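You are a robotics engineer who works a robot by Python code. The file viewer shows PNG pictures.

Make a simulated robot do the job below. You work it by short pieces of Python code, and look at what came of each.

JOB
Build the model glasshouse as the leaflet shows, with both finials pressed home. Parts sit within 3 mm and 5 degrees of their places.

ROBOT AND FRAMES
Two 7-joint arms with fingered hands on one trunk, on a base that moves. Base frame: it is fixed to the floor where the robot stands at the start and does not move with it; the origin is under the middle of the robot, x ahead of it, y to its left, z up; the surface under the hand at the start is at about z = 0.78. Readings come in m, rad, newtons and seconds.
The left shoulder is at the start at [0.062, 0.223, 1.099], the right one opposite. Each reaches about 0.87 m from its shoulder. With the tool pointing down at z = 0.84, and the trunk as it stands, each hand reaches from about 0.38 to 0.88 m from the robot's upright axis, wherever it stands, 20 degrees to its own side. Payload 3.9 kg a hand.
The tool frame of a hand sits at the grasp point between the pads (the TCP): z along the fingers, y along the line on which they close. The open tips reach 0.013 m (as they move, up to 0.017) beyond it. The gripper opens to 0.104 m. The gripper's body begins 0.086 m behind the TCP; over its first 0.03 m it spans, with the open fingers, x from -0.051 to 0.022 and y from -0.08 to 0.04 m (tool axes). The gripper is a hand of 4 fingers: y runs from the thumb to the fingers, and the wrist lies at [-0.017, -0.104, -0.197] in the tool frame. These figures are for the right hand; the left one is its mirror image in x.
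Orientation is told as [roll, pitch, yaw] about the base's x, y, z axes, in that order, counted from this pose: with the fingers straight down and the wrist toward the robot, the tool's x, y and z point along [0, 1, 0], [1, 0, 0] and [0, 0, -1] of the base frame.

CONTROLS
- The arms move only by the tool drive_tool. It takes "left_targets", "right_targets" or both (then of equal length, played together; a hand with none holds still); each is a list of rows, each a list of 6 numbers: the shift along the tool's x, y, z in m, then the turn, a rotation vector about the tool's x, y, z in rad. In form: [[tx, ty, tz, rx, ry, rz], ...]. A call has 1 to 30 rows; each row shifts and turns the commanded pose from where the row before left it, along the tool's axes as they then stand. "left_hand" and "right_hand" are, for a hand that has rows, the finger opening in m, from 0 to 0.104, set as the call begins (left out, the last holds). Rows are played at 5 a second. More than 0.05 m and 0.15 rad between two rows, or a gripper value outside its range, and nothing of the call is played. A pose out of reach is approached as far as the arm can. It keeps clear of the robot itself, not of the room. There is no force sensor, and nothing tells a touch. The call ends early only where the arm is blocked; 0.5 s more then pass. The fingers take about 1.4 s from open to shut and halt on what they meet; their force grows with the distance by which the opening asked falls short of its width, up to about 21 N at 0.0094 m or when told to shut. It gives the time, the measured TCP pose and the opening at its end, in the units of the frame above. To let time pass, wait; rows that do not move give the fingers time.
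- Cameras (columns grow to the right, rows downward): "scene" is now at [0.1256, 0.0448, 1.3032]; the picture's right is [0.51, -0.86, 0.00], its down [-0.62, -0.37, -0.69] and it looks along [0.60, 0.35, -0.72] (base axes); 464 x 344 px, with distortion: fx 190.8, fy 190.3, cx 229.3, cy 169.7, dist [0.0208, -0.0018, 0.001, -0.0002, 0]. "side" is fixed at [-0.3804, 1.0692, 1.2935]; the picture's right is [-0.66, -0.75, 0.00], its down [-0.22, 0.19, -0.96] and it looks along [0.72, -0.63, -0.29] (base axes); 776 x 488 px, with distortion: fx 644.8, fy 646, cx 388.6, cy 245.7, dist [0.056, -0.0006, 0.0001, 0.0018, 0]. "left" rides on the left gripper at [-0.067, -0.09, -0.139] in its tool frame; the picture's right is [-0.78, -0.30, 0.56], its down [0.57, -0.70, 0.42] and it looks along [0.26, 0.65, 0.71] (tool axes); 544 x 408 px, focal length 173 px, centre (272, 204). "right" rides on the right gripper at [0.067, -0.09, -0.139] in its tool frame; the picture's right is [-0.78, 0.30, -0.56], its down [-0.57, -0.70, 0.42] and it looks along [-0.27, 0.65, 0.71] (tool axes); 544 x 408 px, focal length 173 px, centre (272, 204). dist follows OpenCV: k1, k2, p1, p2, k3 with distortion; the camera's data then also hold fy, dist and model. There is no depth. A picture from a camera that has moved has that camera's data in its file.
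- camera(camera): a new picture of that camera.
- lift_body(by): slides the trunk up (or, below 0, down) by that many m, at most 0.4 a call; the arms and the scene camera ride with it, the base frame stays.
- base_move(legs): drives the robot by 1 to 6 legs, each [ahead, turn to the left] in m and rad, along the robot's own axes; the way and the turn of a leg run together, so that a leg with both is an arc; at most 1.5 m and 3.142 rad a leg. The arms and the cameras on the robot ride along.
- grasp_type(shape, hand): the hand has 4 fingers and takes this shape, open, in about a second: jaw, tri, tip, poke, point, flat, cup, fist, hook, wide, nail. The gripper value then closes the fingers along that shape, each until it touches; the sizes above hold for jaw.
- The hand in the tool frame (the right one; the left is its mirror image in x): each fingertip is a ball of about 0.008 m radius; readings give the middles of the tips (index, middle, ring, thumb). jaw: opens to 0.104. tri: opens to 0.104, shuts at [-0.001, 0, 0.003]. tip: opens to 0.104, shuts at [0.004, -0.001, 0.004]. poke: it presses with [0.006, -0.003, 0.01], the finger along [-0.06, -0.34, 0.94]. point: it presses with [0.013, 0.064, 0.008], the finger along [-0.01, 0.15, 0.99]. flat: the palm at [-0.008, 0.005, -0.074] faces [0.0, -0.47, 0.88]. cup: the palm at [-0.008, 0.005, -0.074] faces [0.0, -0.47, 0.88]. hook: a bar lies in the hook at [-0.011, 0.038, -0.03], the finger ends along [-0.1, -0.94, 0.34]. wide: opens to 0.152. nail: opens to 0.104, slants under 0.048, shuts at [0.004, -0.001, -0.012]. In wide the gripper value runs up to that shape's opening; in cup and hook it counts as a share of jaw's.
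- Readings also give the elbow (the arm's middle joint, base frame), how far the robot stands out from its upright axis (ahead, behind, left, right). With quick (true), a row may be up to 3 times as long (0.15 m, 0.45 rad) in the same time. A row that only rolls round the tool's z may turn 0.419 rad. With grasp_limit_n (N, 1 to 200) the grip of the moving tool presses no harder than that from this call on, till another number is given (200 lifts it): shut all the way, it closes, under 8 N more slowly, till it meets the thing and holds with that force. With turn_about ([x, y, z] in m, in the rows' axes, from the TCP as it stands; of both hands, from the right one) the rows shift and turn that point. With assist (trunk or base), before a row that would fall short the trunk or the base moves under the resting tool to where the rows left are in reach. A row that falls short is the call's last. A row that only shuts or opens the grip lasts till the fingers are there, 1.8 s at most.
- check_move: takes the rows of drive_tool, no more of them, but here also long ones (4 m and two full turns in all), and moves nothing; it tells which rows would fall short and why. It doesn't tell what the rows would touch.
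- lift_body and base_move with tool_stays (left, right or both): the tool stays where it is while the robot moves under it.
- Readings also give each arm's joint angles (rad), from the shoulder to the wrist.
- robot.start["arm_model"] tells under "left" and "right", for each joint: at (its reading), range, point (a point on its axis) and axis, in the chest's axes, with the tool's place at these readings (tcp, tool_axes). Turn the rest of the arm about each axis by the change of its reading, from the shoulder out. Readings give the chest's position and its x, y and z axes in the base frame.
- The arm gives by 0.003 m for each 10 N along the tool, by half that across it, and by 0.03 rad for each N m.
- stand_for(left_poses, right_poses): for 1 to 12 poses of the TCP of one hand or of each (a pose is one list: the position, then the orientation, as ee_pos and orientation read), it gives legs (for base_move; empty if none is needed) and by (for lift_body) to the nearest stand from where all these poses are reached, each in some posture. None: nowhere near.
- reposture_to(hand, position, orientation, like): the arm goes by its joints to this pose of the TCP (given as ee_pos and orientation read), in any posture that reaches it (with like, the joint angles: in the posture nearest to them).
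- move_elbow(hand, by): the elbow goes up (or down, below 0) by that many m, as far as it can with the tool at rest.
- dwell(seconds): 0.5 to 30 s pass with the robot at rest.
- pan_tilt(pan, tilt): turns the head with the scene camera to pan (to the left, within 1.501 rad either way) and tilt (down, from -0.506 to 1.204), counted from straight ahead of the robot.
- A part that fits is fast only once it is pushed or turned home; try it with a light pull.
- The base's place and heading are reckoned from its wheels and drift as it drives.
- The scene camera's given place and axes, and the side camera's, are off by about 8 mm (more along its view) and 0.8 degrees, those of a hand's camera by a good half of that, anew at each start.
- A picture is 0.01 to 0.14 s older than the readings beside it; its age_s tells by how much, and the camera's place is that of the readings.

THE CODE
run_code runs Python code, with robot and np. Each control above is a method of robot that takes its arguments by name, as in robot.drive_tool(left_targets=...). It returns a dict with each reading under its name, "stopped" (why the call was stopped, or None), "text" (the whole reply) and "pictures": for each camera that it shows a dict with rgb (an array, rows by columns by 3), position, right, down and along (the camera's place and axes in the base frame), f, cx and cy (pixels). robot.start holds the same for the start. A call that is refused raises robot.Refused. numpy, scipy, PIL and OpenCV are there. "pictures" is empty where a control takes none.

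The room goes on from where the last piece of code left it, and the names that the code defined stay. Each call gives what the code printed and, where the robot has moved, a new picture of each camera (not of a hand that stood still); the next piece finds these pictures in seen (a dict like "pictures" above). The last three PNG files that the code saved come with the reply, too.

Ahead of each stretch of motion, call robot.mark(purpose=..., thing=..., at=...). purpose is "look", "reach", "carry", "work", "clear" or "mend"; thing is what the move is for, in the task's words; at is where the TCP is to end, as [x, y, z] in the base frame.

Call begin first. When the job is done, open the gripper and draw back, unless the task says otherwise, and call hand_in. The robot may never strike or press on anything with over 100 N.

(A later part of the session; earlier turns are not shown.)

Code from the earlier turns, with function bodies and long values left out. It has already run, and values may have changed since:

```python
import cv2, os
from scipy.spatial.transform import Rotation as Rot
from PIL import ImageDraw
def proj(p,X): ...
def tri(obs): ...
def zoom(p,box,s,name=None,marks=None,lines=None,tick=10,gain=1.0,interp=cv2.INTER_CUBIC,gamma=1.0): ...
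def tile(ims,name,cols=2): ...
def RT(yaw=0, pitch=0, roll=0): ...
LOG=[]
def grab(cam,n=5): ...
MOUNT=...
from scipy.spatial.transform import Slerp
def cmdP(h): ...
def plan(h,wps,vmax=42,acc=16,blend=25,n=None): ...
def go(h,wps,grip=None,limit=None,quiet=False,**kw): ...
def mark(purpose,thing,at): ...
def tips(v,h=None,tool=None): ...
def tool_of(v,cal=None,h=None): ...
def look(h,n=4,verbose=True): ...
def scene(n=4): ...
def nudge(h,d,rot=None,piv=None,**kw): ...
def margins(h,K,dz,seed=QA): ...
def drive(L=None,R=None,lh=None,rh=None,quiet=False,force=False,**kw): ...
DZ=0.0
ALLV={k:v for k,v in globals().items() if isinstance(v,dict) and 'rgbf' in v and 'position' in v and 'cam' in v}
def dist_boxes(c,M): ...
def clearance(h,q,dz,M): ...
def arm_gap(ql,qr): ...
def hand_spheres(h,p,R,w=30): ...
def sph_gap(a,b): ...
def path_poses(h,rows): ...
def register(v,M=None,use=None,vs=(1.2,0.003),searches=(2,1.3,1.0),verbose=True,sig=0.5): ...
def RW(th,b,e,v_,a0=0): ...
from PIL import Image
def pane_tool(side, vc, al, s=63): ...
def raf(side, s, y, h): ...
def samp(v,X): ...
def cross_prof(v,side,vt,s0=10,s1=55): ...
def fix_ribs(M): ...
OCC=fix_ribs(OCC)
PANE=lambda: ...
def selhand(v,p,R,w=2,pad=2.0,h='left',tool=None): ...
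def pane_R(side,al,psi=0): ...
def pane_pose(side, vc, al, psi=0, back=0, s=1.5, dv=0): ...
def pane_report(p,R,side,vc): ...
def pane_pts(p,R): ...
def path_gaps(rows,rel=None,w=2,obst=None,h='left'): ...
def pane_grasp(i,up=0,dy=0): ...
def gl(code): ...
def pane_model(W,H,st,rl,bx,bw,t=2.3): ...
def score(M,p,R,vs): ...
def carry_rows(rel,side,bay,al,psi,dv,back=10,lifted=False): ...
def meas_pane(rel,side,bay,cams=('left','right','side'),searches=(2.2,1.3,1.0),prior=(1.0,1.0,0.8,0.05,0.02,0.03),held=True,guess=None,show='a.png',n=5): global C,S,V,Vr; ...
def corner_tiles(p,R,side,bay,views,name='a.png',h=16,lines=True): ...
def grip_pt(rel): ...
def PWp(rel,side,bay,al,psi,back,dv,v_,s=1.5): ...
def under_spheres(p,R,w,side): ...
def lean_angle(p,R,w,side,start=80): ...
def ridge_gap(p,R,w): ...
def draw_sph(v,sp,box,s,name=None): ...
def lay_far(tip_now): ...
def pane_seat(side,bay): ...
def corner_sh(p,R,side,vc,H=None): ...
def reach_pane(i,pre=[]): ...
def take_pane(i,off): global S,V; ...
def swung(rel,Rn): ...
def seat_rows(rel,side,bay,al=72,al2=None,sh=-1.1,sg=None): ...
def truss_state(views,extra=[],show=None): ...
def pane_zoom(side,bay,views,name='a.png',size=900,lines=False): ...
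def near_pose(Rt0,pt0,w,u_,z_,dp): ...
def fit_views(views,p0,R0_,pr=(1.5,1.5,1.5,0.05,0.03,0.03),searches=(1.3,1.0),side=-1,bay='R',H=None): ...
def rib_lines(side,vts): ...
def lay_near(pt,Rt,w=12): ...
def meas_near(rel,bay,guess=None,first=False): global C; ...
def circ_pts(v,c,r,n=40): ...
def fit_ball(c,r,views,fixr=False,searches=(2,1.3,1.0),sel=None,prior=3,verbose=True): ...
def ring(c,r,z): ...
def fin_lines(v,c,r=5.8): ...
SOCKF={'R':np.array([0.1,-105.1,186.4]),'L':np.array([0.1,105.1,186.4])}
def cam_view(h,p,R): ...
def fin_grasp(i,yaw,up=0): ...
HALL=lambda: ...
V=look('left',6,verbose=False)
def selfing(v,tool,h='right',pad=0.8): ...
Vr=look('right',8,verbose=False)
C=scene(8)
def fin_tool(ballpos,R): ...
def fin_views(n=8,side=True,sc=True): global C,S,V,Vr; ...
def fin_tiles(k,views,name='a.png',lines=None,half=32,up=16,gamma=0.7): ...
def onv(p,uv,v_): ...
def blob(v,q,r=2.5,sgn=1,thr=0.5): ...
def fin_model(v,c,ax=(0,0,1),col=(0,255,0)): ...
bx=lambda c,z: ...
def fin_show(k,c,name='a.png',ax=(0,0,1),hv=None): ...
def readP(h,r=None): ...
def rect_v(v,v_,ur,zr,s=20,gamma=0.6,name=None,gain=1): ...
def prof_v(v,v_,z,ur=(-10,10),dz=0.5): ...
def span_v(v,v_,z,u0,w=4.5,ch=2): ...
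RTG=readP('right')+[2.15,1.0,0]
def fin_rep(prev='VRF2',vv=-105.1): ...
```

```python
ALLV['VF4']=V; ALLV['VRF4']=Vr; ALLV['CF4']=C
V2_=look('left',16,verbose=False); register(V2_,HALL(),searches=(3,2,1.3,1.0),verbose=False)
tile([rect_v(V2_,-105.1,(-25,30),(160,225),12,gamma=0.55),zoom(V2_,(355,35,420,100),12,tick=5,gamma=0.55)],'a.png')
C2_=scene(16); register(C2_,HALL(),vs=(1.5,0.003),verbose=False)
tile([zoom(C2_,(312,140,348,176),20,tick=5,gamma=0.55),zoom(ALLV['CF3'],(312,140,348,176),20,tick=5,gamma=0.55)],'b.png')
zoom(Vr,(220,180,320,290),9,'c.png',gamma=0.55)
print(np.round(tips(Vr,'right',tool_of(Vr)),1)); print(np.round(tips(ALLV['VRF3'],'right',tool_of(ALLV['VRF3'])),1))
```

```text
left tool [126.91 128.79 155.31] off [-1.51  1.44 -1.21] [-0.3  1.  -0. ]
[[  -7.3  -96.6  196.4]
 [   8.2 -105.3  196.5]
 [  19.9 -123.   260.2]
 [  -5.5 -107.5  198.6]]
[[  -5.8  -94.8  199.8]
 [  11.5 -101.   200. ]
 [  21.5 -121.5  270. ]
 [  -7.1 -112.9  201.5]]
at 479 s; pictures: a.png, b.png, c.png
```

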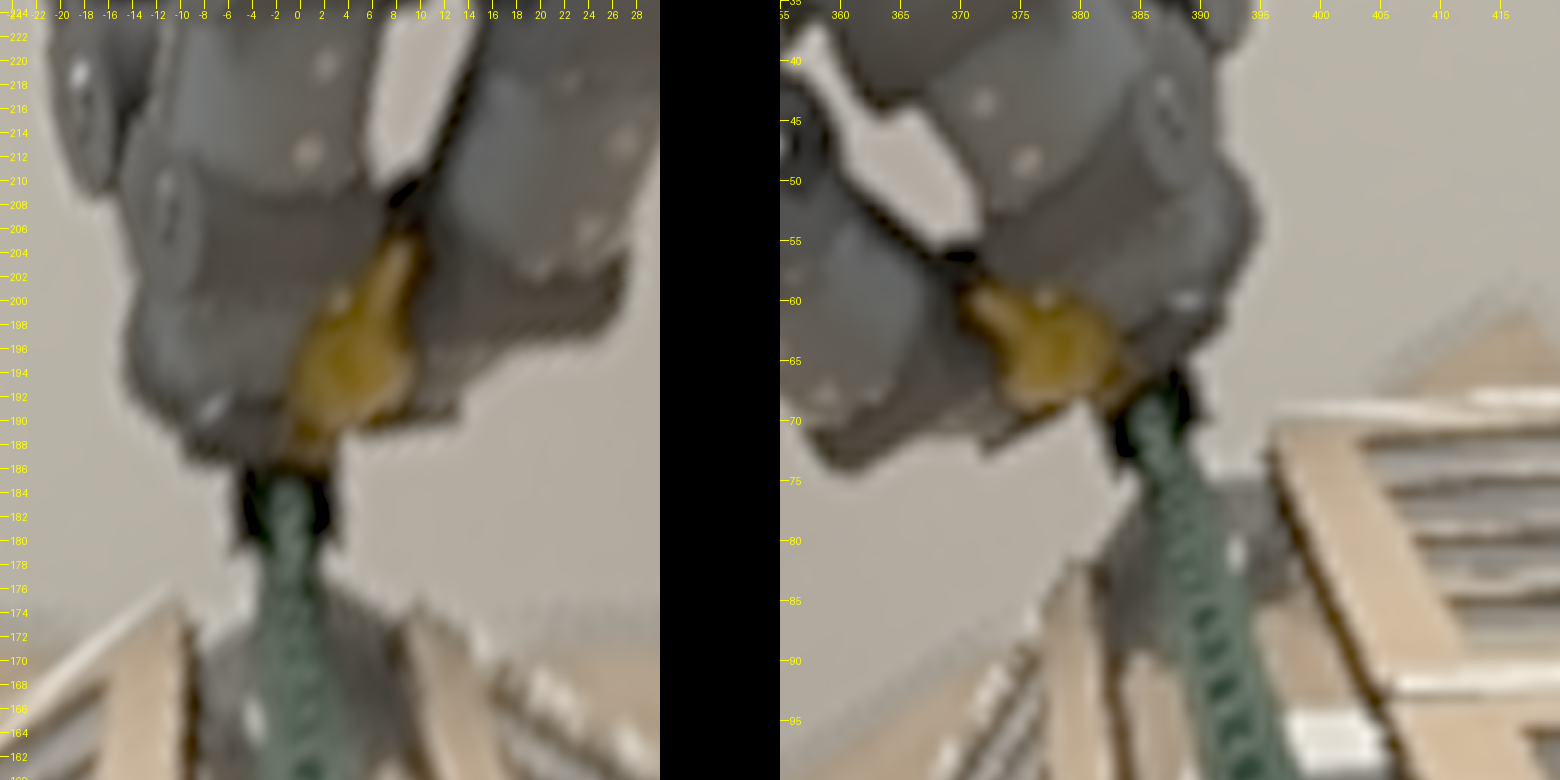

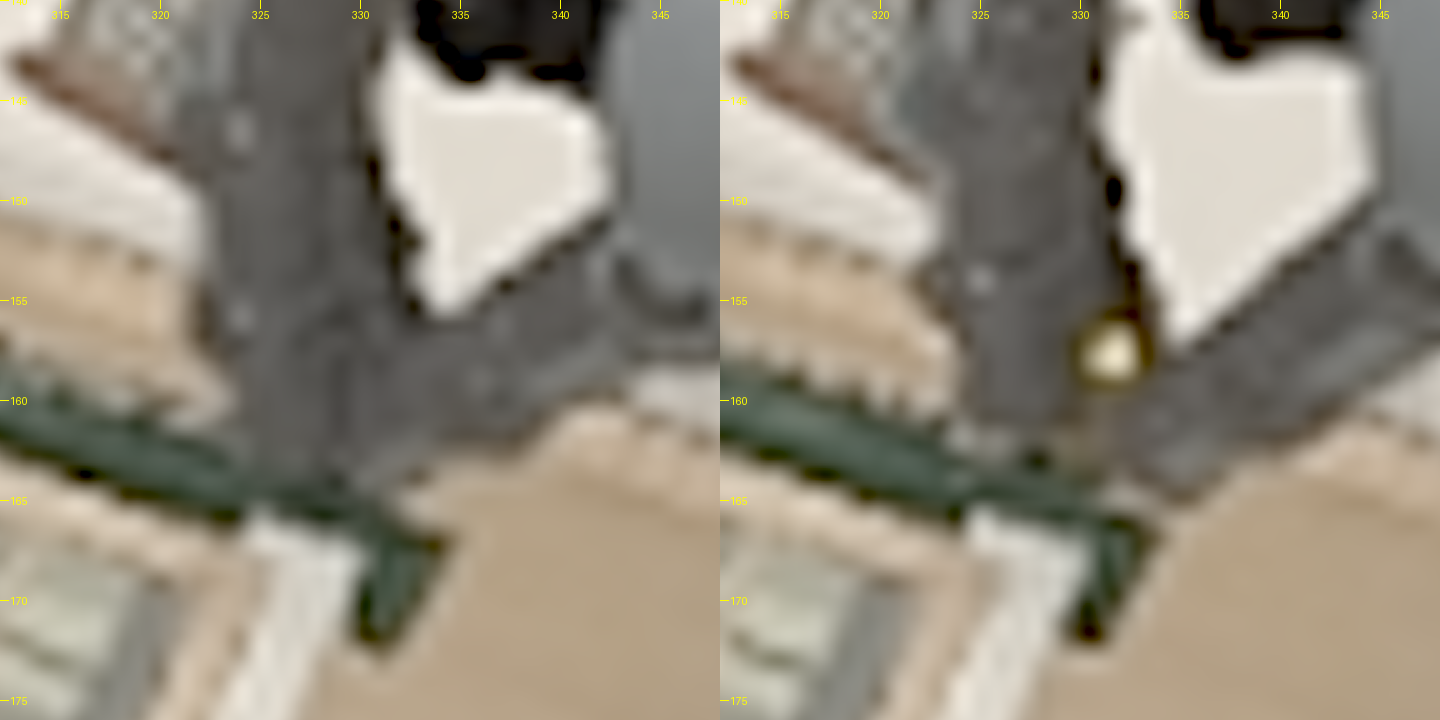

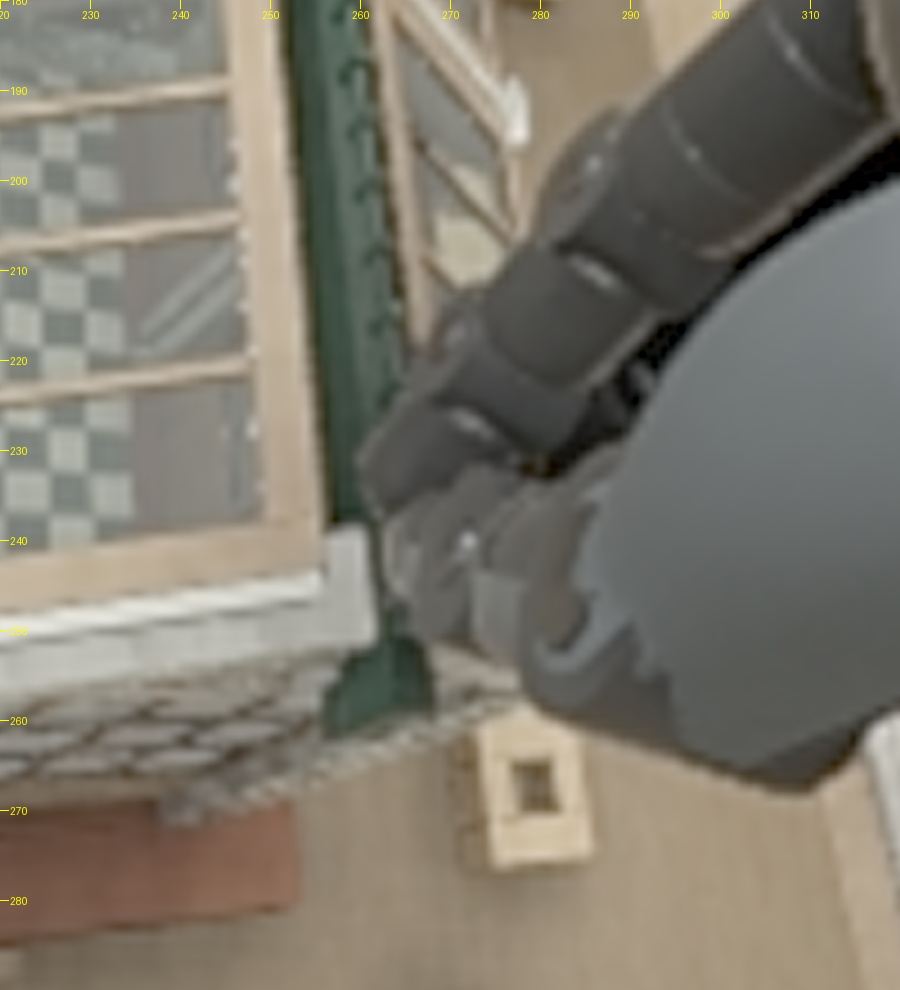

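```python
ql=np.array(LOG[-1]['left_joint angles']); qr=np.array(LOG[-1]['right_joint angles'])
TG=np.array([3,-98,193.])
so=hand_spheres('right',*cmdP('right'),2)
for cp in [(45,-5,222),(60,-15,220),(70,-20,215),(80,-40,215)]:
  for yaw,pit in [(-60,-25),(-75,-25),(-45,-25),(-60,-35),(-75,-35),(-30,-25),(-45,-40)]:
    R_=RT(yaw,pit); p_=np.array(cp,float)-R_@MOUNT['left'][0]
    m,Q=margins('left',{0:(p_,R_)},DZ,ql); cv=cam_view('left',p_,R_)
    sp=hand_spheres('left',p_,R_,12)
    print(cp,yaw,pit,np.round(p_),'m',np.round(m,2),'px',np.round(proj(cv,TG)[0]),'house',round(min(dist_boxes(c,HALL())-r_ for c,r_ in sp)),'rh',round(sph_gap(sp,so)),clearance('left',Q[0],DZ,HALL()),np.round(arm_gap(Q[0],qr)[0]))
```

```text
(45, -5, 222) -60 -25 [173. -93. 134.] m [1.06] px [605. -23.] house 27 rh 38 {'upper': 177, 'fore': 64, 'j6': 88, 'wrist': 80, 'cam': 27} 134.0
(45, -5, 222) -75 -25 [ 146. -123.  134.] m [0.92] px [450.  60.] house 29 rh 41 {'upper': 151, 'fore': 62, 'j6': 93, 'wrist': 81, 'cam': 29} 135.0
(45, -5, 222) -45 -25 [192. -56. 134.] m [1.14] px [1166. -301.] house 26 rh 34 {'upper': 226, 'fore': 54, 'j6': 56, 'wrist': 73, 'cam': 26} 134.0
(45, -5, 222) -60 -35 [ 180. -104.  159.] m [1.01] px [646.   8.] house 26 rh 38 {'upper': 169, 'fore': 56, 'j6': 77, 'wrist': 81, 'cam': 26} 138.0
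(45, -5, 222) -75 -35 [ 150. -136.  159.] m [0.87] px [475.  91.] house 27 rh 41 {'upper': 143, 'fore': 54, 'j6': 84, 'wrist': 82, 'cam': 27} 141.0
(45, -5, 222) -30 -25 [200. -17. 134.] m [0.2] px [-2104.  1262.] house 26 rh 31 {'upper': 309, 'fore': 62, 'j6': 59, 'wrist': 58, 'cam': 26} 130.0
(45, -5, 222) -45 -40 [205. -69. 173.] m [1.1] px [1560. -353.] house 24 rh 35 {'upper': 244, 'fore': 52, 'j6': 51, 'wrist': 59, 'cam': 24} 136.0
(60, -15, 220) -60 -25 [ 188. -103.  132.] m [0.97] px [ 877. -172.] house 37 rh 37 {'upper': 161, 'fore': 61, 'j6': 93, 'wrist': 85, 'cam': 37} 132.0
(60, -15, 220) -75 -25 [ 161. -133.  132.] m [0.83] px [539.   4.] house 39 rh 40 {'upper': 142, 'fore': 63, 'j6': 99, 'wrist': 88, 'cam': 39} 136.0
(60, -15, 220) -45 -25 [207. -66. 132.] m [1.16] px [ 71008. -35275.] house 36 rh 33 {'upper': 205, 'fore': 57, 'j6': 66, 'wrist': 82, 'cam': 36} 132.0
(60, -15, 220) -60 -35 [ 195. -114.  157.] m [0.94] px [ 969. -151.] house 36 rh 37 {'upper': 153, 'fore': 53, 'j6': 81, 'wrist': 85, 'cam': 36} 136.0
(60, -15, 220) -75 -35 [ 165. -146.  157.] m [0.8] px [571.  37.] house 37 rh 40 {'upper': 135, 'fore': 54, 'j6': 89, 'wrist': 88, 'cam': 37} 139.0
(60, -15, 220) -30 -25 [215. -27. 132.] m [0.22] px [-429.  466.] house 35 rh 31 {'upper': 294, 'fore': 63, 'j6': 62, 'wrist': 67, 'cam': 35} 126.0
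(60, -15, 220) -45 -40 [220. -79. 171.] m [1.17] px [-2975.  1581.] house 33 rh 34 {'upper': 203, 'fore': 51, 'j6': 63, 'wrist': 70, 'cam': 33} 134.0
(70, -20, 215) -60 -25 [ 198. -108.  127.] m [0.91] px [1460. -555.] house 40 rh 37 {'upper': 151, 'fore': 58, 'j6': 93, 'wrist': 86, 'cam': 40} 135.0
(70, -20, 215) -75 -25 [ 171. -138.  127.] m [0.71] px [633. -75.] house 41 rh 40 {'upper': 140, 'fore': 63, 'j6': 99, 'wrist': 90, 'cam': 41} 137.0
(70, -20, 215) -45 -25 [217. -71. 127.] m [1.1] px [-1070.   886.] house 39 rh 34 {'upper': 190, 'fore': 55, 'j6': 72, 'wrist': 82, 'cam': 39} 132.0
(70, -20, 215) -60 -35 [ 205. -119.  152.] m [0.88] px [1708. -586.] house 38 rh 38 {'upper': 144, 'fore': 50, 'j6': 82, 'wrist': 87, 'cam': 38} 139.0
(70, -20, 215) -75 -35 [ 175. -151.  152.] m [0.72] px [667. -38.] house 39 rh 41 {'upper': 134, 'fore': 54, 'j6': 90, 'wrist': 91, 'cam': 39} 141.0
(70, -20, 215) -30 -25 [225. -32. 127.] m [0.24] px [-181.  371.] house 39 rh 31 {'upper': 281, 'fore': 62, 'j6': 61, 'wrist': 71, 'cam': 39} 127.0
(70, -20, 215) -45 -40 [230. -84. 166.] m [1.09] px [-696.  654.] house 36 rh 35 {'upper': 183, 'fore': 48, 'j6': 71, 'wrist': 73, 'cam': 36} 137.0
(80, -40, 215) -60 -25 [ 208. -128.  127.] m [0.81] px [-1999.  1375.] house 46 rh 27 {'upper': 144, 'fore': 61, 'j6': 98, 'wrist': 93, 'cam': 46} 126.0
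(80, -40, 215) -75 -25 [ 181. -158.  127.] m [0.32] px [1124. -344.] house 47 rh 31 {'upper': 164, 'fore': 75, 'j6': 100, 'wrist': 99, 'cam': 47} 110.0
(80, -40, 215) -45 -25 [227. -91. 127.] m [1.01] px [-255.  404.] house 45 rh 24 {'upper': 174, 'fore': 56, 'j6': 80, 'wrist': 86, 'cam': 45} 119.0
(80, -40, 215) -60 -35 [ 215. -139.  152.] m [0.8] px [-1330.   965.] house 44 rh 28 {'upper': 136, 'fore': 53, 'j6': 88, 'wrist': 92, 'cam': 44} 129.0
(80, -40, 215) -75 -35 [ 185. -171.  152.] m [0.45] px [1264. -335.] house 45 rh 31 {'upper': 148, 'fore': 65, 'j6': 93, 'wrist': 99, 'cam': 45} 126.0
(80, -40, 215) -30 -25 [235. -52. 127.] m [0.23] px [-26. 270.] house 45 rh 22 {'upper': 270, 'fore': 65, 'j6': 64, 'wrist': 78, 'cam': 45} 114.0
(80, -40, 215) -45 -40 [ 240. -104.  166.] m [1.01] px [-150.  371.] house 42 rh 25 {'upper': 167, 'fore': 48, 'j6': 78, 'wrist': 78, 'cam': 42} 125.0
at 479 s; pictures: none, as the robot has not moved
```

```python
for cp in [(45,-5,222),(55,5,222),(60,-15,220),(40,10,228)]:
  for yaw,pit in [(-85,-25),(-95,-25),(-85,-40),(-95,-40),(-105,-35)]:
    R_=RT(yaw,pit); p_=np.array(cp,float)-R_@MOUNT['left'][0]
    m,Q=margins('left',{0:(p_,R_)},DZ,ql); cv=cam_view('left',p_,R_)
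    sp=hand_spheres('left',p_,R_,12)
    print(cp,yaw,pit,np.round(p_),'m',np.round(m,2),'px',np.round(proj(cv,TG)[0]),'house',round(min(dist_boxes(c,HALL())-r_ for c,r_ in sp)),'rh',round(sph_gap(sp,so)),clearance('left',Q[0],DZ,HALL()),np.round(arm_gap(Q[0],qr)[0]))
```

```text
(45, -5, 222) -85 -25 [ 124. -139.  134.] m [0.85] px [394.  92.] house 30 rh 42 {'upper': 143, 'fore': 64, 'j6': 96, 'wrist': 81, 'cam': 30} 133.0
(45, -5, 222) -95 -25 [ 100. -150.  134.] m [0.72] px [353. 118.] house 24 rh 39 {'upper': 140, 'fore': 68, 'j6': 97, 'wrist': 79, 'cam': 32} 128.0
(45, -5, 222) -85 -40 [ 126. -157.  173.] m [0.78] px [428. 136.] house 28 rh 43 {'upper': 132, 'fore': 50, 'j6': 84, 'wrist': 83, 'cam': 28} 141.0
(45, -5, 222) -95 -40 [  98. -169.  173.] m [0.69] px [385. 159.] house 29 rh 37 {'upper': 131, 'fore': 55, 'j6': 87, 'wrist': 83, 'cam': 29} 129.0
(45, -5, 222) -105 -35 [  70. -171.  159.] m [0.53] px [341. 166.] house 23 rh 22 {'upper': 137, 'fore': 65, 'j6': 90, 'wrist': 80, 'cam': 32} 117.0
(55, 5, 222) -85 -25 [ 134. -129.  134.] m [0.82] px [403.  78.] house 37 rh 56 {'upper': 142, 'fore': 65, 'j6': 101, 'wrist': 86, 'cam': 37} 148.0
(55, 5, 222) -95 -25 [ 110. -140.  134.] m [0.67] px [359. 106.] house 33 rh 49 {'upper': 143, 'fore': 70, 'j6': 104, 'wrist': 85, 'cam': 39} 138.0
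(55, 5, 222) -85 -40 [ 136. -147.  173.] m [0.76] px [437. 123.] house 36 rh 56 {'upper': 132, 'fore': 52, 'j6': 89, 'wrist': 88, 'cam': 36} 154.0
(55, 5, 222) -95 -40 [ 108. -159.  173.] m [0.63] px [391. 148.] house 37 rh 46 {'upper': 135, 'fore': 58, 'j6': 93, 'wrist': 88, 'cam': 37} 142.0
(55, 5, 222) -105 -35 [  80. -161.  159.] m [0.46] px [345. 156.] house 25 rh 31 {'upper': 146, 'fore': 69, 'j6': 96, 'wrist': 86, 'cam': 40} 129.0
(60, -15, 220) -85 -25 [ 139. -149.  132.] m [0.71] px [450.  54.] house 40 rh 42 {'upper': 141, 'fore': 67, 'j6': 101, 'wrist': 89, 'cam': 40} 131.0
(60, -15, 220) -95 -25 [ 115. -160.  132.] m [0.54] px [393.  88.] house 37 rh 43 {'upper': 148, 'fore': 73, 'j6': 101, 'wrist': 86, 'cam': 41} 119.0
(60, -15, 220) -85 -40 [ 141. -167.  171.] m [0.7] px [489. 101.] house 37 rh 43 {'upper': 132, 'fore': 55, 'j6': 90, 'wrist': 90, 'cam': 37} 141.0
(60, -15, 220) -95 -40 [ 113. -179.  171.] m [0.5] px [427. 132.] house 38 rh 44 {'upper': 144, 'fore': 64, 'j6': 91, 'wrist': 91, 'cam': 38} 134.0
(60, -15, 220) -105 -35 [  85. -181.  157.] m [-1.] px [373. 143.] house 33 rh 38 {'upper': 190, 'fore': 90, 'j6': 91, 'wrist': 84, 'cam': 37} 101.0
(40, 10, 228) -85 -25 [ 119. -124.  140.] m [0.87] px [373. 111.] house 32 rh 52 {'upper': 149, 'fore': 67, 'j6': 99, 'wrist': 82, 'cam': 32} 142.0
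(40, 10, 228) -95 -25 [  95. -135.  140.] m [0.72] px [338. 134.] house 19 rh 35 {'upper': 144, 'fore': 69, 'j6': 101, 'wrist': 81, 'cam': 33} 133.0
(40, 10, 228) -85 -40 [ 121. -142.  179.] m [0.83] px [406. 153.] house 29 rh 48 {'upper': 137, 'fore': 53, 'j6': 86, 'wrist': 86, 'cam': 29} 145.0
(40, 10, 228) -95 -40 [  93. -154.  179.] m [0.69] px [368. 174.] house 30 rh 30 {'upper': 133, 'fore': 56, 'j6': 90, 'wrist': 85, 'cam': 30} 132.0
(40, 10, 228) -105 -35 [  65. -156.  165.] m [0.54] px [328. 179.] house 21 rh 16 {'upper': 137, 'fore': 65, 'j6': 95, 'wrist': 82, 'cam': 33} 119.0
at 479 s; pictures: none, as the robot has not moved
```

```python
R_=RT(-88,-28); p_=np.array((56,-5,221.))-R_@MOUNT['left'][0]; print(p_)
wps=[((150,10,152),RT(-74,-26)),(p_,R_)]
rows=plan('left',wps,vmax=30,acc=10,blend=50); g=path_gaps(rows,w=12,obst=HALL()); print(g)
assert min(a for a,b,c in g)>18 and min(c for a,b,c in g)>30
mark('mend','finial',p_)
drive(L=rows)
V=look('left',12); register(V,HALL(),searches=(3,2,1.3,1.0))
q=proj(V,TG)[0]; zoom(V,(q[0]-45,q[1]-45,q[0]+45,q[1]+45),11,'a.png',gamma=0.55)
```

```text
[ 128.4039 -147.1162  139.9818]
[(53, 0, 182), (49, 0, 172), (48, 0, 156), (50, 0, 139), (49, 0, 123), (41, 0, 108), (37, 0, 94), (37, 0, 79), (38, 0, 68), (38, 0, 64), (38, 0, 57), (38, 0, 47), (38, 0, 44)]
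t 482.5 stopped None chest z 1.1581
  left cmd [ 128.4 -147.1  140. ] read-cmd [-2.5 -0.6  0.6] mrad [ 1.  1. -1.] grip 0.0101 q [ 1.31  0.45 -0.93  0.77  2.27 -1.12 -1.27]
  right cmd [  -3.6 -103.5  199.4] read-cmd [-0.2 -0.7 -0.3] mrad [3. 1. 1.] grip 0.0001 q [ 1.38  1.   -1.18  1.95  1.51 -0.96  0.22]
left n 12 rms 0.32 dv [ 0.5  0.3 -2.1 -1.1 -0.1 -0.3]
left tool [ 125.53 -146.28  140.37] off [-2.87  0.84  0.39] [1.3 1.6 0.2]
reg left 66 med 0.33 bias 0.00 dv [-0.7  0.3 -1.9 -2.2  3.1 -3.1]
at 483 s; pictures: scene, left, side, a.png
```

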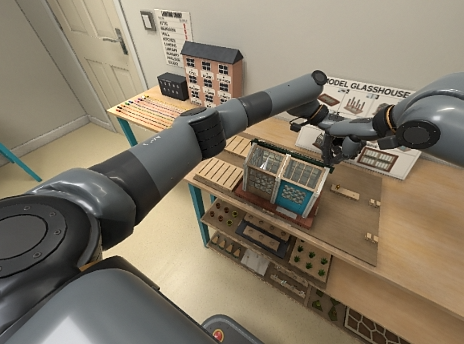

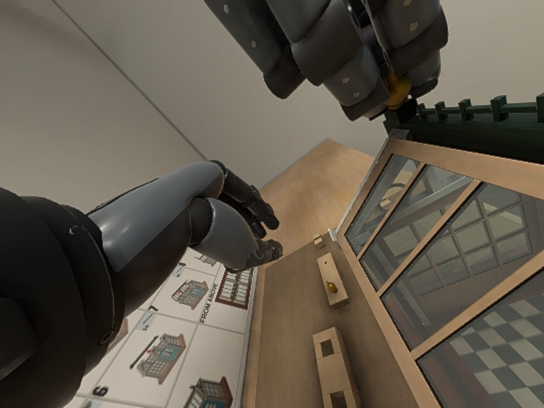

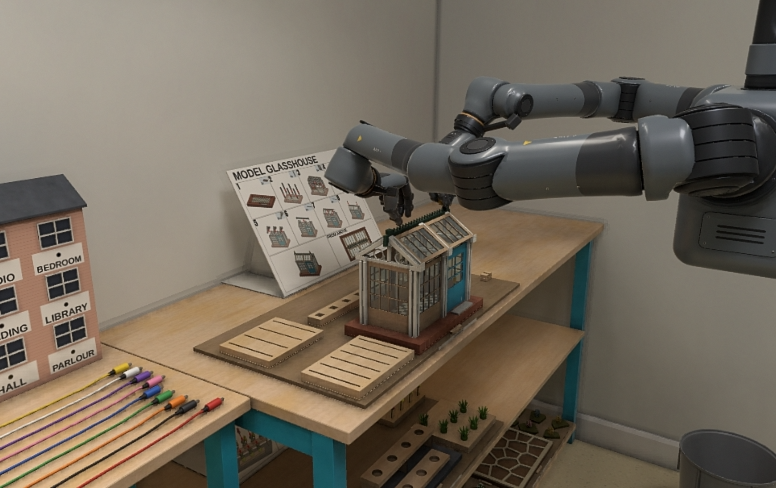

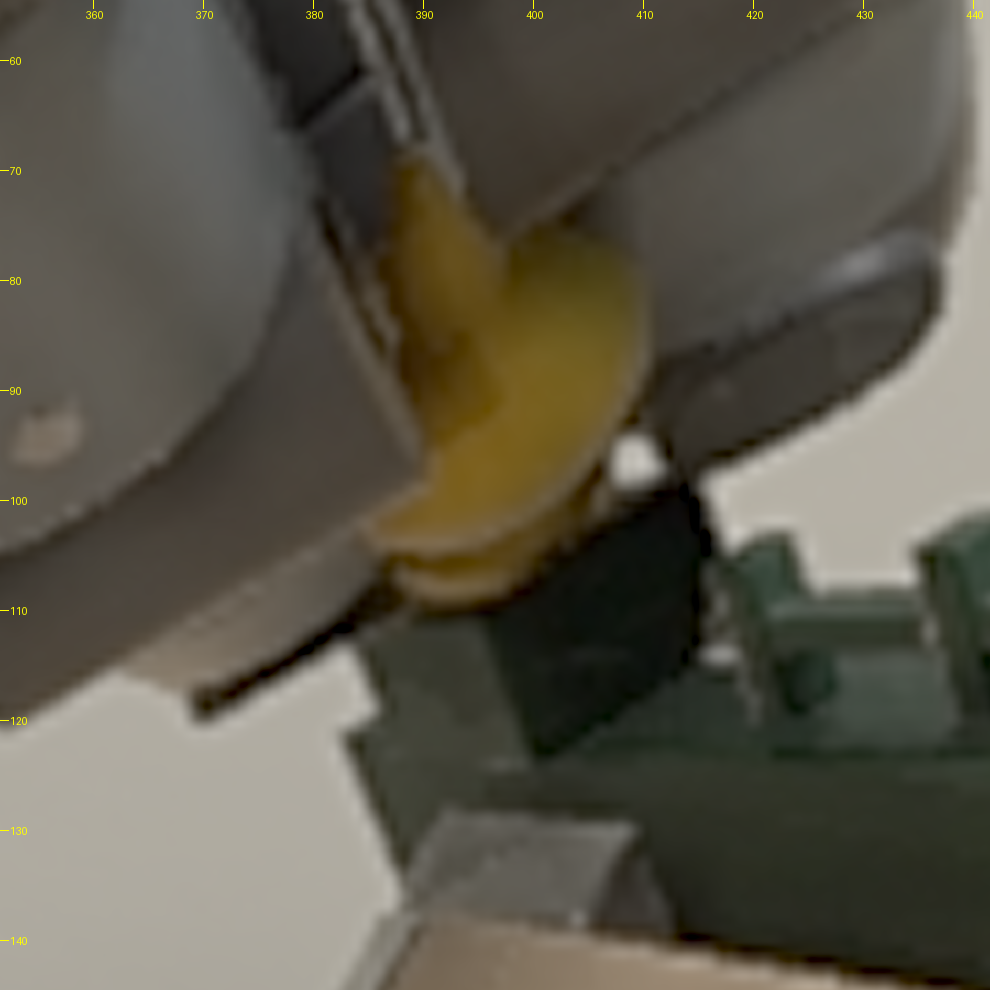

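```python
ALLV['VF5']=V; ALLV['VF4b']=V2_
def lookat(v,X,half=25,s=18,gamma=0.55,lines=None,name=None,gain=1.0):
    X=np.array(X,float); d=X-v['position']; L=np.linalg.norm(d); d/=L; e2=np.array([0,0,1.])-d*d[2]; e2/=np.linalg.norm(e2); e1=np.cross(d,e2)
    a,b=np.meshgrid(np.arange(-half,half,1/s),np.arange(half,-half,-1/s)); q=proj(v,X+a.reshape(-1,1)*e1+b.reshape(-1,1)*e2).astype(np.float32)
    im=cv2.remap(v['rgbf'],q[:,0].reshape(a.shape),q[:,1].reshape(a.shape),cv2.INTER_CUBIC)
    I=Image.fromarray(np.clip(255*(np.clip(im*gain,0,255)/255)**gamma,0,255).astype(np.uint8)); dr=ImageDraw.Draw(I)
    for t in range(-int(half//5)*5,int(half),5):
        dr.line([((t+half)*s,0),((t+half)*s,8)],fill=(255,255,0)); dr.text(((t+half)*s-5,9),str(t),fill=(255,255,0)); dr.line([(0,(half-t)*s),(8,(half-t)*s)],fill=(255,255,0)); dr.text((10,(half-t)*s-5),str(t),fill=(255,255,0))
    for Ln in (lines or []):
        col=(0,255,0)
        if isinstance(Ln,tuple): Ln,col=Ln
        w=np.array(Ln)-v['position']; w=w*(L/(w@d))[:,None]; dr.line([((x@e1+half)*s,(half-x@e2)*s) for x in w],fill=col,width=1)
    if name: I.save(name)
    return I
print('tip',tri([(V,(388.3,68.5)),(V2_,(369.8,57.8))]))
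print('ball',tri([(V,(396.5,89.5)),(V2_,(378.2,64.3))]))
tile([lookat(V,TG,20,19),lookat(V,TG,20,19,lines=[bx(SOCKF['R'],186.4),ring(SOCKF['R'],2.3,186.4)]+fin_model(V,np.array([4,-99,195.5]),(0.35,0.5,0.8)))],'a.png')
```

```text
tip (array([  8.485 , -84.3592, 209.4778]), [array([-0.5, -1.2]), array([0.1, 0.4])])
ball (array([  3.4921, -94.3786, 197.0028]), [array([0.5, 1.9]), array([-0.1, -0.8])])
at 483 s; pictures: a.png
```

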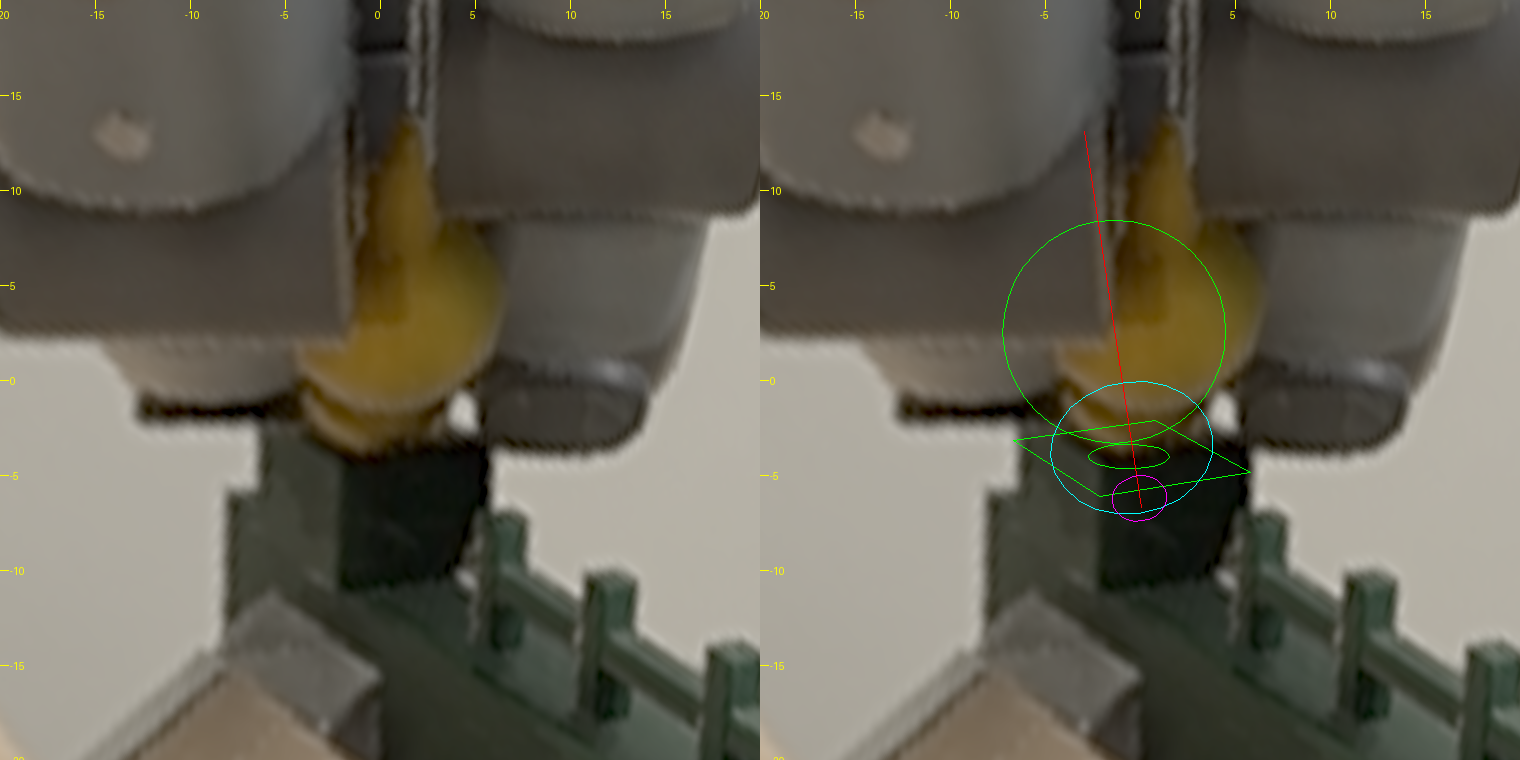

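```python
p_,R_=cmdP('right')
mark('mend','finial',p_+[-1.5,-3,7])
go('right',[(p_+[-0.6,-1.4,2.2],R_),(p_+[-1.5,-3,7],R_)],vmax=1.5,acc=1.5,blend=1)
V=look('left',12); register(V,HALL(),searches=(3,2,1.3,1.0))
tile([lookat(ALLV['VF5'],TG,22,17),lookat(V,TG,22,17)],'a.png')
```

```text
t 484.4 stopped None chest z 1.1581
  left cmd [ 128.4 -147.1  140. ] read-cmd [-2.  -0.4  0.2] mrad [ 1.  1. -1.] grip 0.0101 q [ 1.31  0.45 -0.93  0.76  2.27 -1.12 -1.28]
  right cmd [  -5.1 -106.5  206.4] read-cmd [1.5 0.  1.3] mrad [3. 1. 1.] grip 0.0001 q [ 1.39  1.01 -1.16  1.95  1.53 -0.97  0.21]
left n 13 rms 0.30 dv [ 0.5  0.1 -2.2 -0.7 -0.   0.1]
left tool [ 125.77 -146.16  140.19] off [-2.63  0.96  0.21] [ 1.   1.4 -0.2]
reg left 85 med 0.30 bias -0.12 dv [-1.2 -1.7 -2.9 -2.   2.6  3.2]
at 484 s; pictures: scene, right, side, a.png
```

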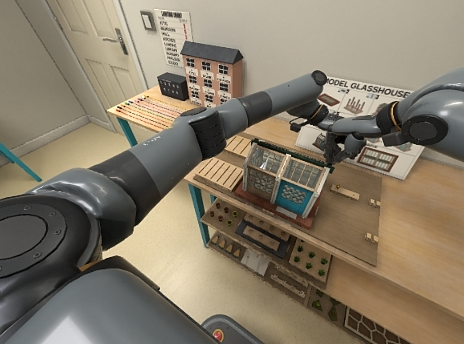

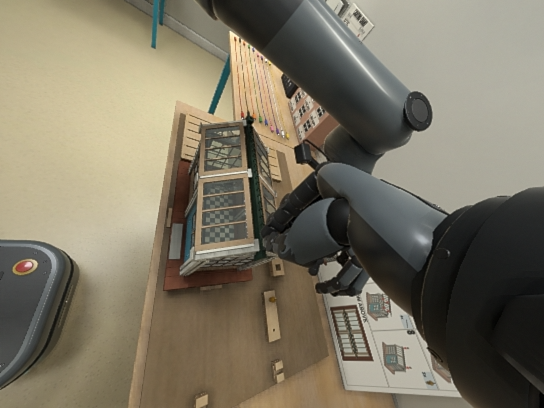

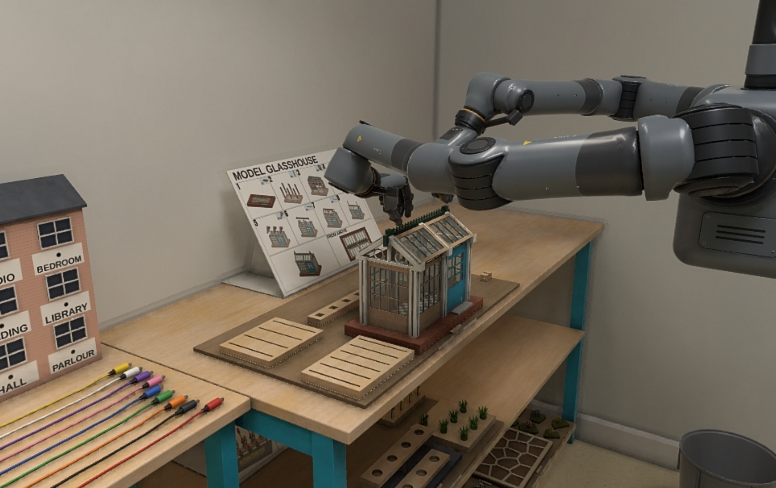

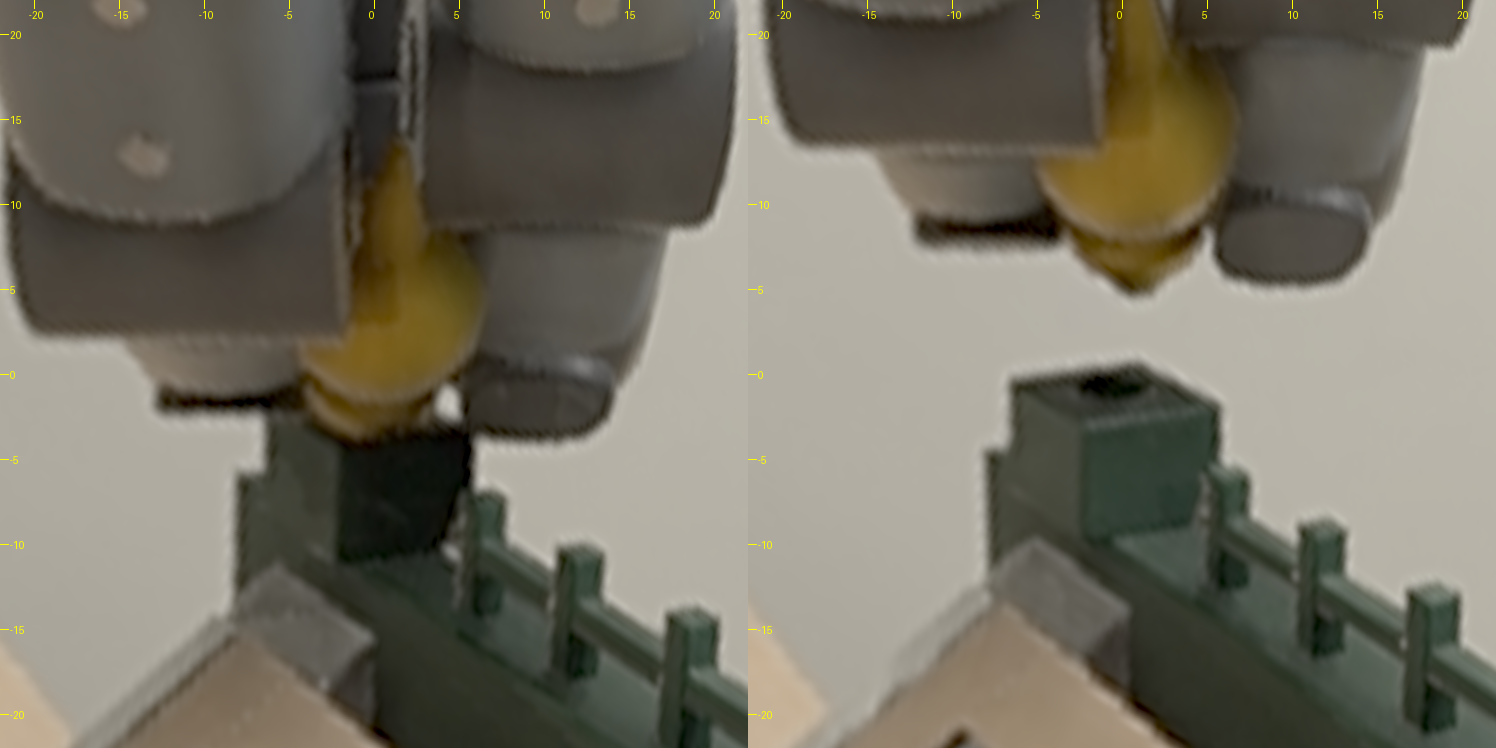

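```python
ALLV['VF6']=V
RB=np.array([1.4,-0.3,0.0])   # true tool = reading + RB (right hand, here)
BF2=np.array([-0.5,11.3,3.5]); AX2=np.array([0.05,0.687,-0.72]); AX2/=np.linalg.norm(AX2)
qr=np.array(LOG[-1]['right_joint angles']); ql=np.array(LOG[-1]['left_joint angles'])
sl_=hand_spheres('left',*cmdP('left'),12)
for yaw in (60,75,90,45):
  for pit in (-25,-44):
    R_=RT(yaw,pit); p_=np.array([0,-105.1,210])-R_@BF2
    m,Q=margins('right',{0:(p_,R_)},DZ,qr); sp=hand_spheres('right',p_,R_,-8)
    print(yaw,pit,np.round(p_,1),np.round(R_@AX2,2),'m',np.round(m,2),np.round(Q[0],2),'house',round(min(dist_boxes(c,HALL())-r_ for c,r_ in sp),1),'lh',round(sph_gap(sp,sl_)),clearance('right',Q[0],DZ,HALL()),np.round(arm_gap(ql,Q[0])[0]))
print([ (np.round(c,1),np.round(hs,1),g) for c,hs,Rb,g in OCC if 'ridge' in str(g) or c[2]>176][:12])
```

```text
60 -25 [  -6.3 -115.   208.4] [0.12 0.3  0.95] m [0.36] [ 0.95  1.15 -0.92  2.15  1.28 -0.57  0.19] house 11.9 lh 79 {'upper': 440, 'fore': 208, 'j6': 203, 'wrist': 129, 'cam': 178} 191.0
60 -44 [  -5.7 -114.   204.7] [-0.05  0.02  1.  ] m [0.39] [ 0.8   1.21 -1.04  2.13  0.65 -0.03  0.62] house 6.8 lh 82 {'upper': 448, 'fore': 182, 'j6': 180, 'wrist': 119, 'cam': 152} 205.0
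75 -25 [  -3.5 -116.3  208.4] [0.03 0.32 0.95] m [0.55] [ 0.93  1.04 -0.75  1.96  1.8  -0.77 -0.42] house 12.2 lh 76 {'upper': 426, 'fore': 216, 'j6': 201, 'wrist': 129, 'cam': 180} 178.0
75 -44 [  -3.2 -115.2  204.7] [-0.05  0.01  1.  ] m [0.56] [ 0.57  0.84 -0.43  1.95  1.89 -0.73 -0.74] house 7.1 lh 76 {'upper': 420, 'fore': 210, 'j6': 189, 'wrist': 119, 'cam': 165} 192.0
90 -25 [  -0.5 -116.8  208.4] [-0.05  0.32  0.95] m [0.79] [ 0.93  0.85 -0.62  1.72  1.98 -1.1  -0.77] house 12.5 lh 72 {'upper': 392, 'fore': 221, 'j6': 200, 'wrist': 129, 'cam': 179} 161.0
90 -44 [  -0.5 -115.7  204.7] [-0.05 -0.01  1.  ] m [0.81] [ 0.68  0.67 -0.34  1.68  2.05 -1.13 -0.97] house 7.3 lh 68 {'upper': 375, 'fore': 213, 'j6': 187, 'wrist': 119, 'cam': 168} 173.0
45 -25 [  -8.6 -113.   208.4] [0.19 0.26 0.95] m [0.27] [ 1.    1.18 -1.08  2.24  0.67 -0.63  0.87] house 11.9 lh 79 {'upper': 442, 'fore': 195, 'j6': 194, 'wrist': 129, 'cam': 172} 189.0
45 -44 [  -7.8 -112.2  204.7] [-0.04  0.03  1.  ] m [0.36] [ 0.66  1.12 -0.97  2.15 -0.16 -0.32  1.34] house 6.8 lh 87 {'upper': 445, 'fore': 167, 'j6': 166, 'wrist': 121, 'cam': 144} 203.0
[(array([   0.1, -105.1,  182.4]), array([5.8, 4.7, 3.9]), 44), (array([  0.1, 105.1, 182.4]), array([5.8, 4.7, 3.9]), 44), (array([  0.1,   0. , 182.1]), array([90. ,  0.6,  3.5]), 44)]
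at 484 s; pictures: none, as the robot has not moved
```

```python
BF2=np.array([-1.5,11.3,3.5])
p0_,R0_=cmdP('right'); b0=p0_+RB+R0_@BF2; R1_=RT(85,-44); b1=np.array([0,-105.1,210.5]); print(b0,R1_@AX2)
sl=Slerp([0,1],Rot.from_matrix([R0_,R1_])); wps=[]
for t in np.linspace(0,1,9)[1:]:
    R_=sl(t).as_matrix(); b=b0+(b1-b0)*[t,t,min(1,2*t)]; wps.append((b-RB-R_@BF2,R_))
rows=plan('right',wps,vmax=18,acc=6,blend=3); print(len(rows))
print([round(min(dist_boxes(c,HALL())-r_ for c,r_ in hand_spheres('right',p_+RB,R_,-8)),1) for p_,R_ in path_poses('right',rows)])
print([round((p_+R_@(BF2-17.6*AX2))[2]-186.4,1) for p_,R_ in path_poses('right',rows)])
mark('mend','finial',wps[-1][0])
drive(R=rows)
Vp=V; V=look('left',12); register(V,HALL(),searches=(3,2,1.3,1.0))
TG=np.array([0,-105.1,195.])
tile([lookat(Vp,TG,25,15),lookat(V,TG,25,15)],'a.png')
```

```text
[  3.2545 -97.7568 202.918 ] [-0.0505 -0.0016  0.9987]
19
[np.float64(10.0), np.float64(10.3), np.float64(10.5), np.float64(10.7), np.float64(11.0), np.float64(11.2), np.float64(11.5), np.float64(11.8), np.float64(12.0), np.float64(11.9), np.float64(11.3), np.float64(10.7), np.float64(10.1), np.float64(9.6), np.float64(9.0), np.float64(8.5), np.float64(8.0), np.float64(7.8), np.float64(7.7)]
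[np.float64(3.9), np.float64(4.1), np.float64(4.4), np.float64(4.8), np.float64(5.3), np.float64(5.8), np.float64(6.3), np.float64(6.8), np.float64(7.4), np.float64(7.6), np.float64(7.3), np.float64(7.1), np.float64(6.9), np.float64(6.7), np.float64(6.6), np.float64(6.6), np.float64(6.5), np.float64(6.5), np.float64(6.5)]
t 488.7 stopped None chest z 1.1578
  left cmd [ 128.4 -147.1  140. ] read-cmd [-2.  -0.4  0.2] mrad [ 1.  1. -1.] grip 0.0101 q [ 1.31  0.45 -0.93  0.76  2.27 -1.12 -1.27]
  right cmd [  -3.8 -115.2  205.2] read-cmd [-0.1 -0.  -0.2] mrad [ 2.  4. -1.] grip 0.0001 q [ 0.78  0.93 -0.6   1.76  2.32 -0.83 -1.05]
left n 13 rms 0.32 dv [ 0.4  0.  -2.2 -0.7 -0.2  0.1]
left tool [ 125.79 -146.25  140.38] off [-2.61  0.86  0.39] [ 0.9  1.3 -0.1]
reg left 80 med 0.46 bias -0.11 dv [-0.5 -0.9 -2.3 -2.4  2.   1. ]
at 495 s; pictures: scene, right, side, a.png
```

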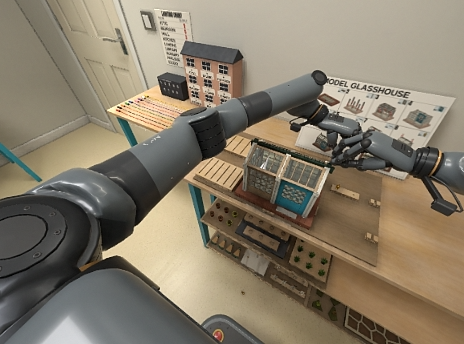

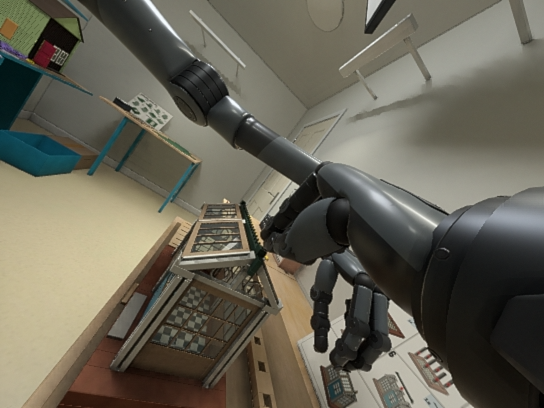

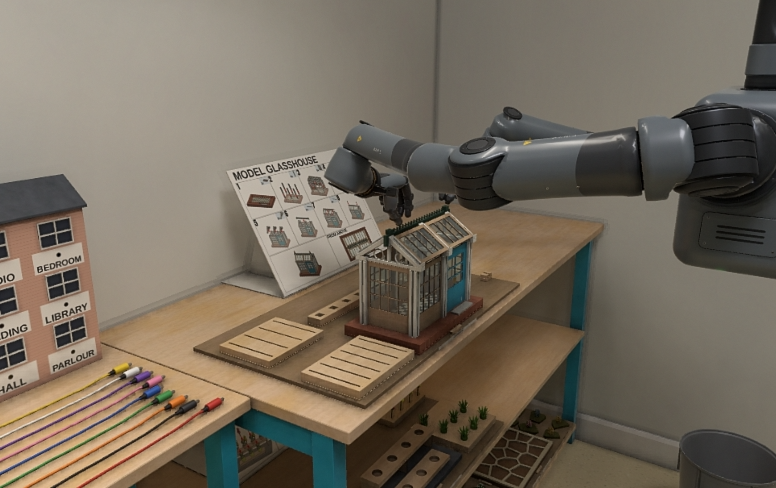

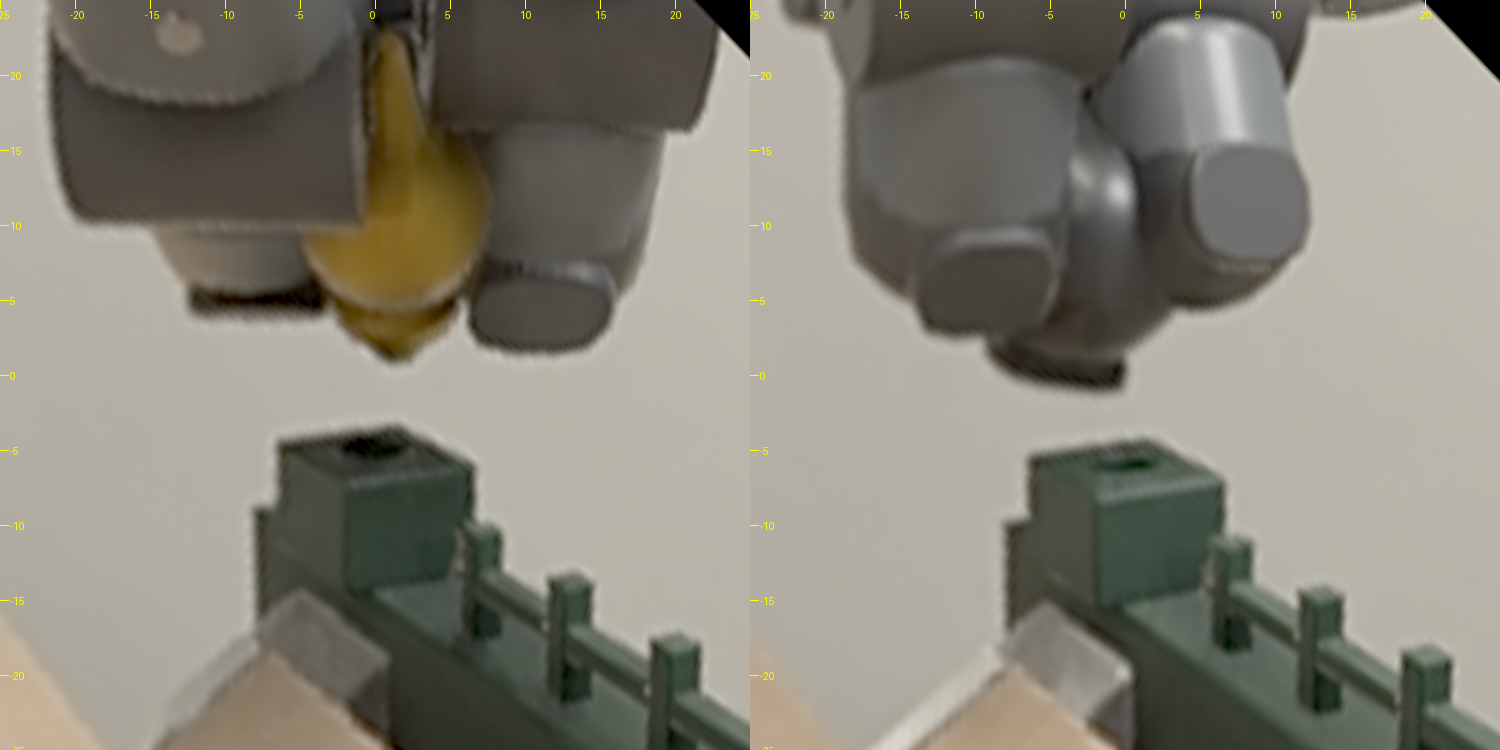

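```python
ALLV['VF7']=V
C=grab('scene',12); Vr=grab('right',8); S=grab('side',8)
tile([zoom(C,(215,265,275,315),12,gamma=0.9),zoom(ALLV['CF4'],(215,265,275,315),12,gamma=0.9)],'a.png')
Image.fromarray(np.clip(C['rgbf'],0,255).astype(np.uint8)).resize((1392,1032),Image.BICUBIC).save('b.png')
Image.fromarray(np.clip(Vr['rgbf'],0,255).astype(np.uint8)).resize((1360,1020),Image.BICUBIC).save('c.png')
print(LOG[-1]['text'])
```

```text
clock: 488.7
left_ee_pos: [0.6289, 0.1506, 0.9521]
left_orientation: [-0.001, -0.488, -1.247]
left_grip_width: 0.0101
left_shape: tri
left_fingertips: [[-0.008, 0.0139, 0.0035], [0.0113, 0.0136, 0.0043], [0.0303, -0.0071, -0.0531], [0.0006, -0.0137, 0.0032]]
left_joint angles: [1.306, 0.454, -0.93, 0.764, 2.267, -1.119, -1.274]
left_elbow: [0.2381, 0.3447, 1.1209]
right_ee_pos: [0.4948, 0.1444, 1.0169]
right_orientation: [0.006, -0.77, 1.768]
right_grip_width: 0.0001
right_shape: tri
right_fingertips: [[0.007, 0.0011, 0.0031], [-0.0125, 0.0015, 0.0033], [-0.0295, -0.0069, -0.0569], [-0.0007, -0.005, 0.0021]]
right_joint angles: [0.78, 0.934, -0.604, 1.758, 2.316, -0.829, -1.051]
right_elbow: [0.3331, -0.3293, 1.0615]
right joints allow a turn about the tool's z of: [0.524, -2.443]
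trunk travel left (down, up): [-0.61, 0.33]
robot x, y, heading: [-0.0498, -0.0057, 0.288]
stands out: [0.748, 0.242, 0.332, 0.498]
chest position: [-0.0478, -0.0075, 1.1578]
chest axes: [[0.959, 0.2834, -0.0002], [-0.2834, 0.959, 0.0001], [0.0002, 0.0, 1.0]]
head pan, tilt: [0.534, 0.805]
at 509 s; pictures: a.png, b.png, c.png
```

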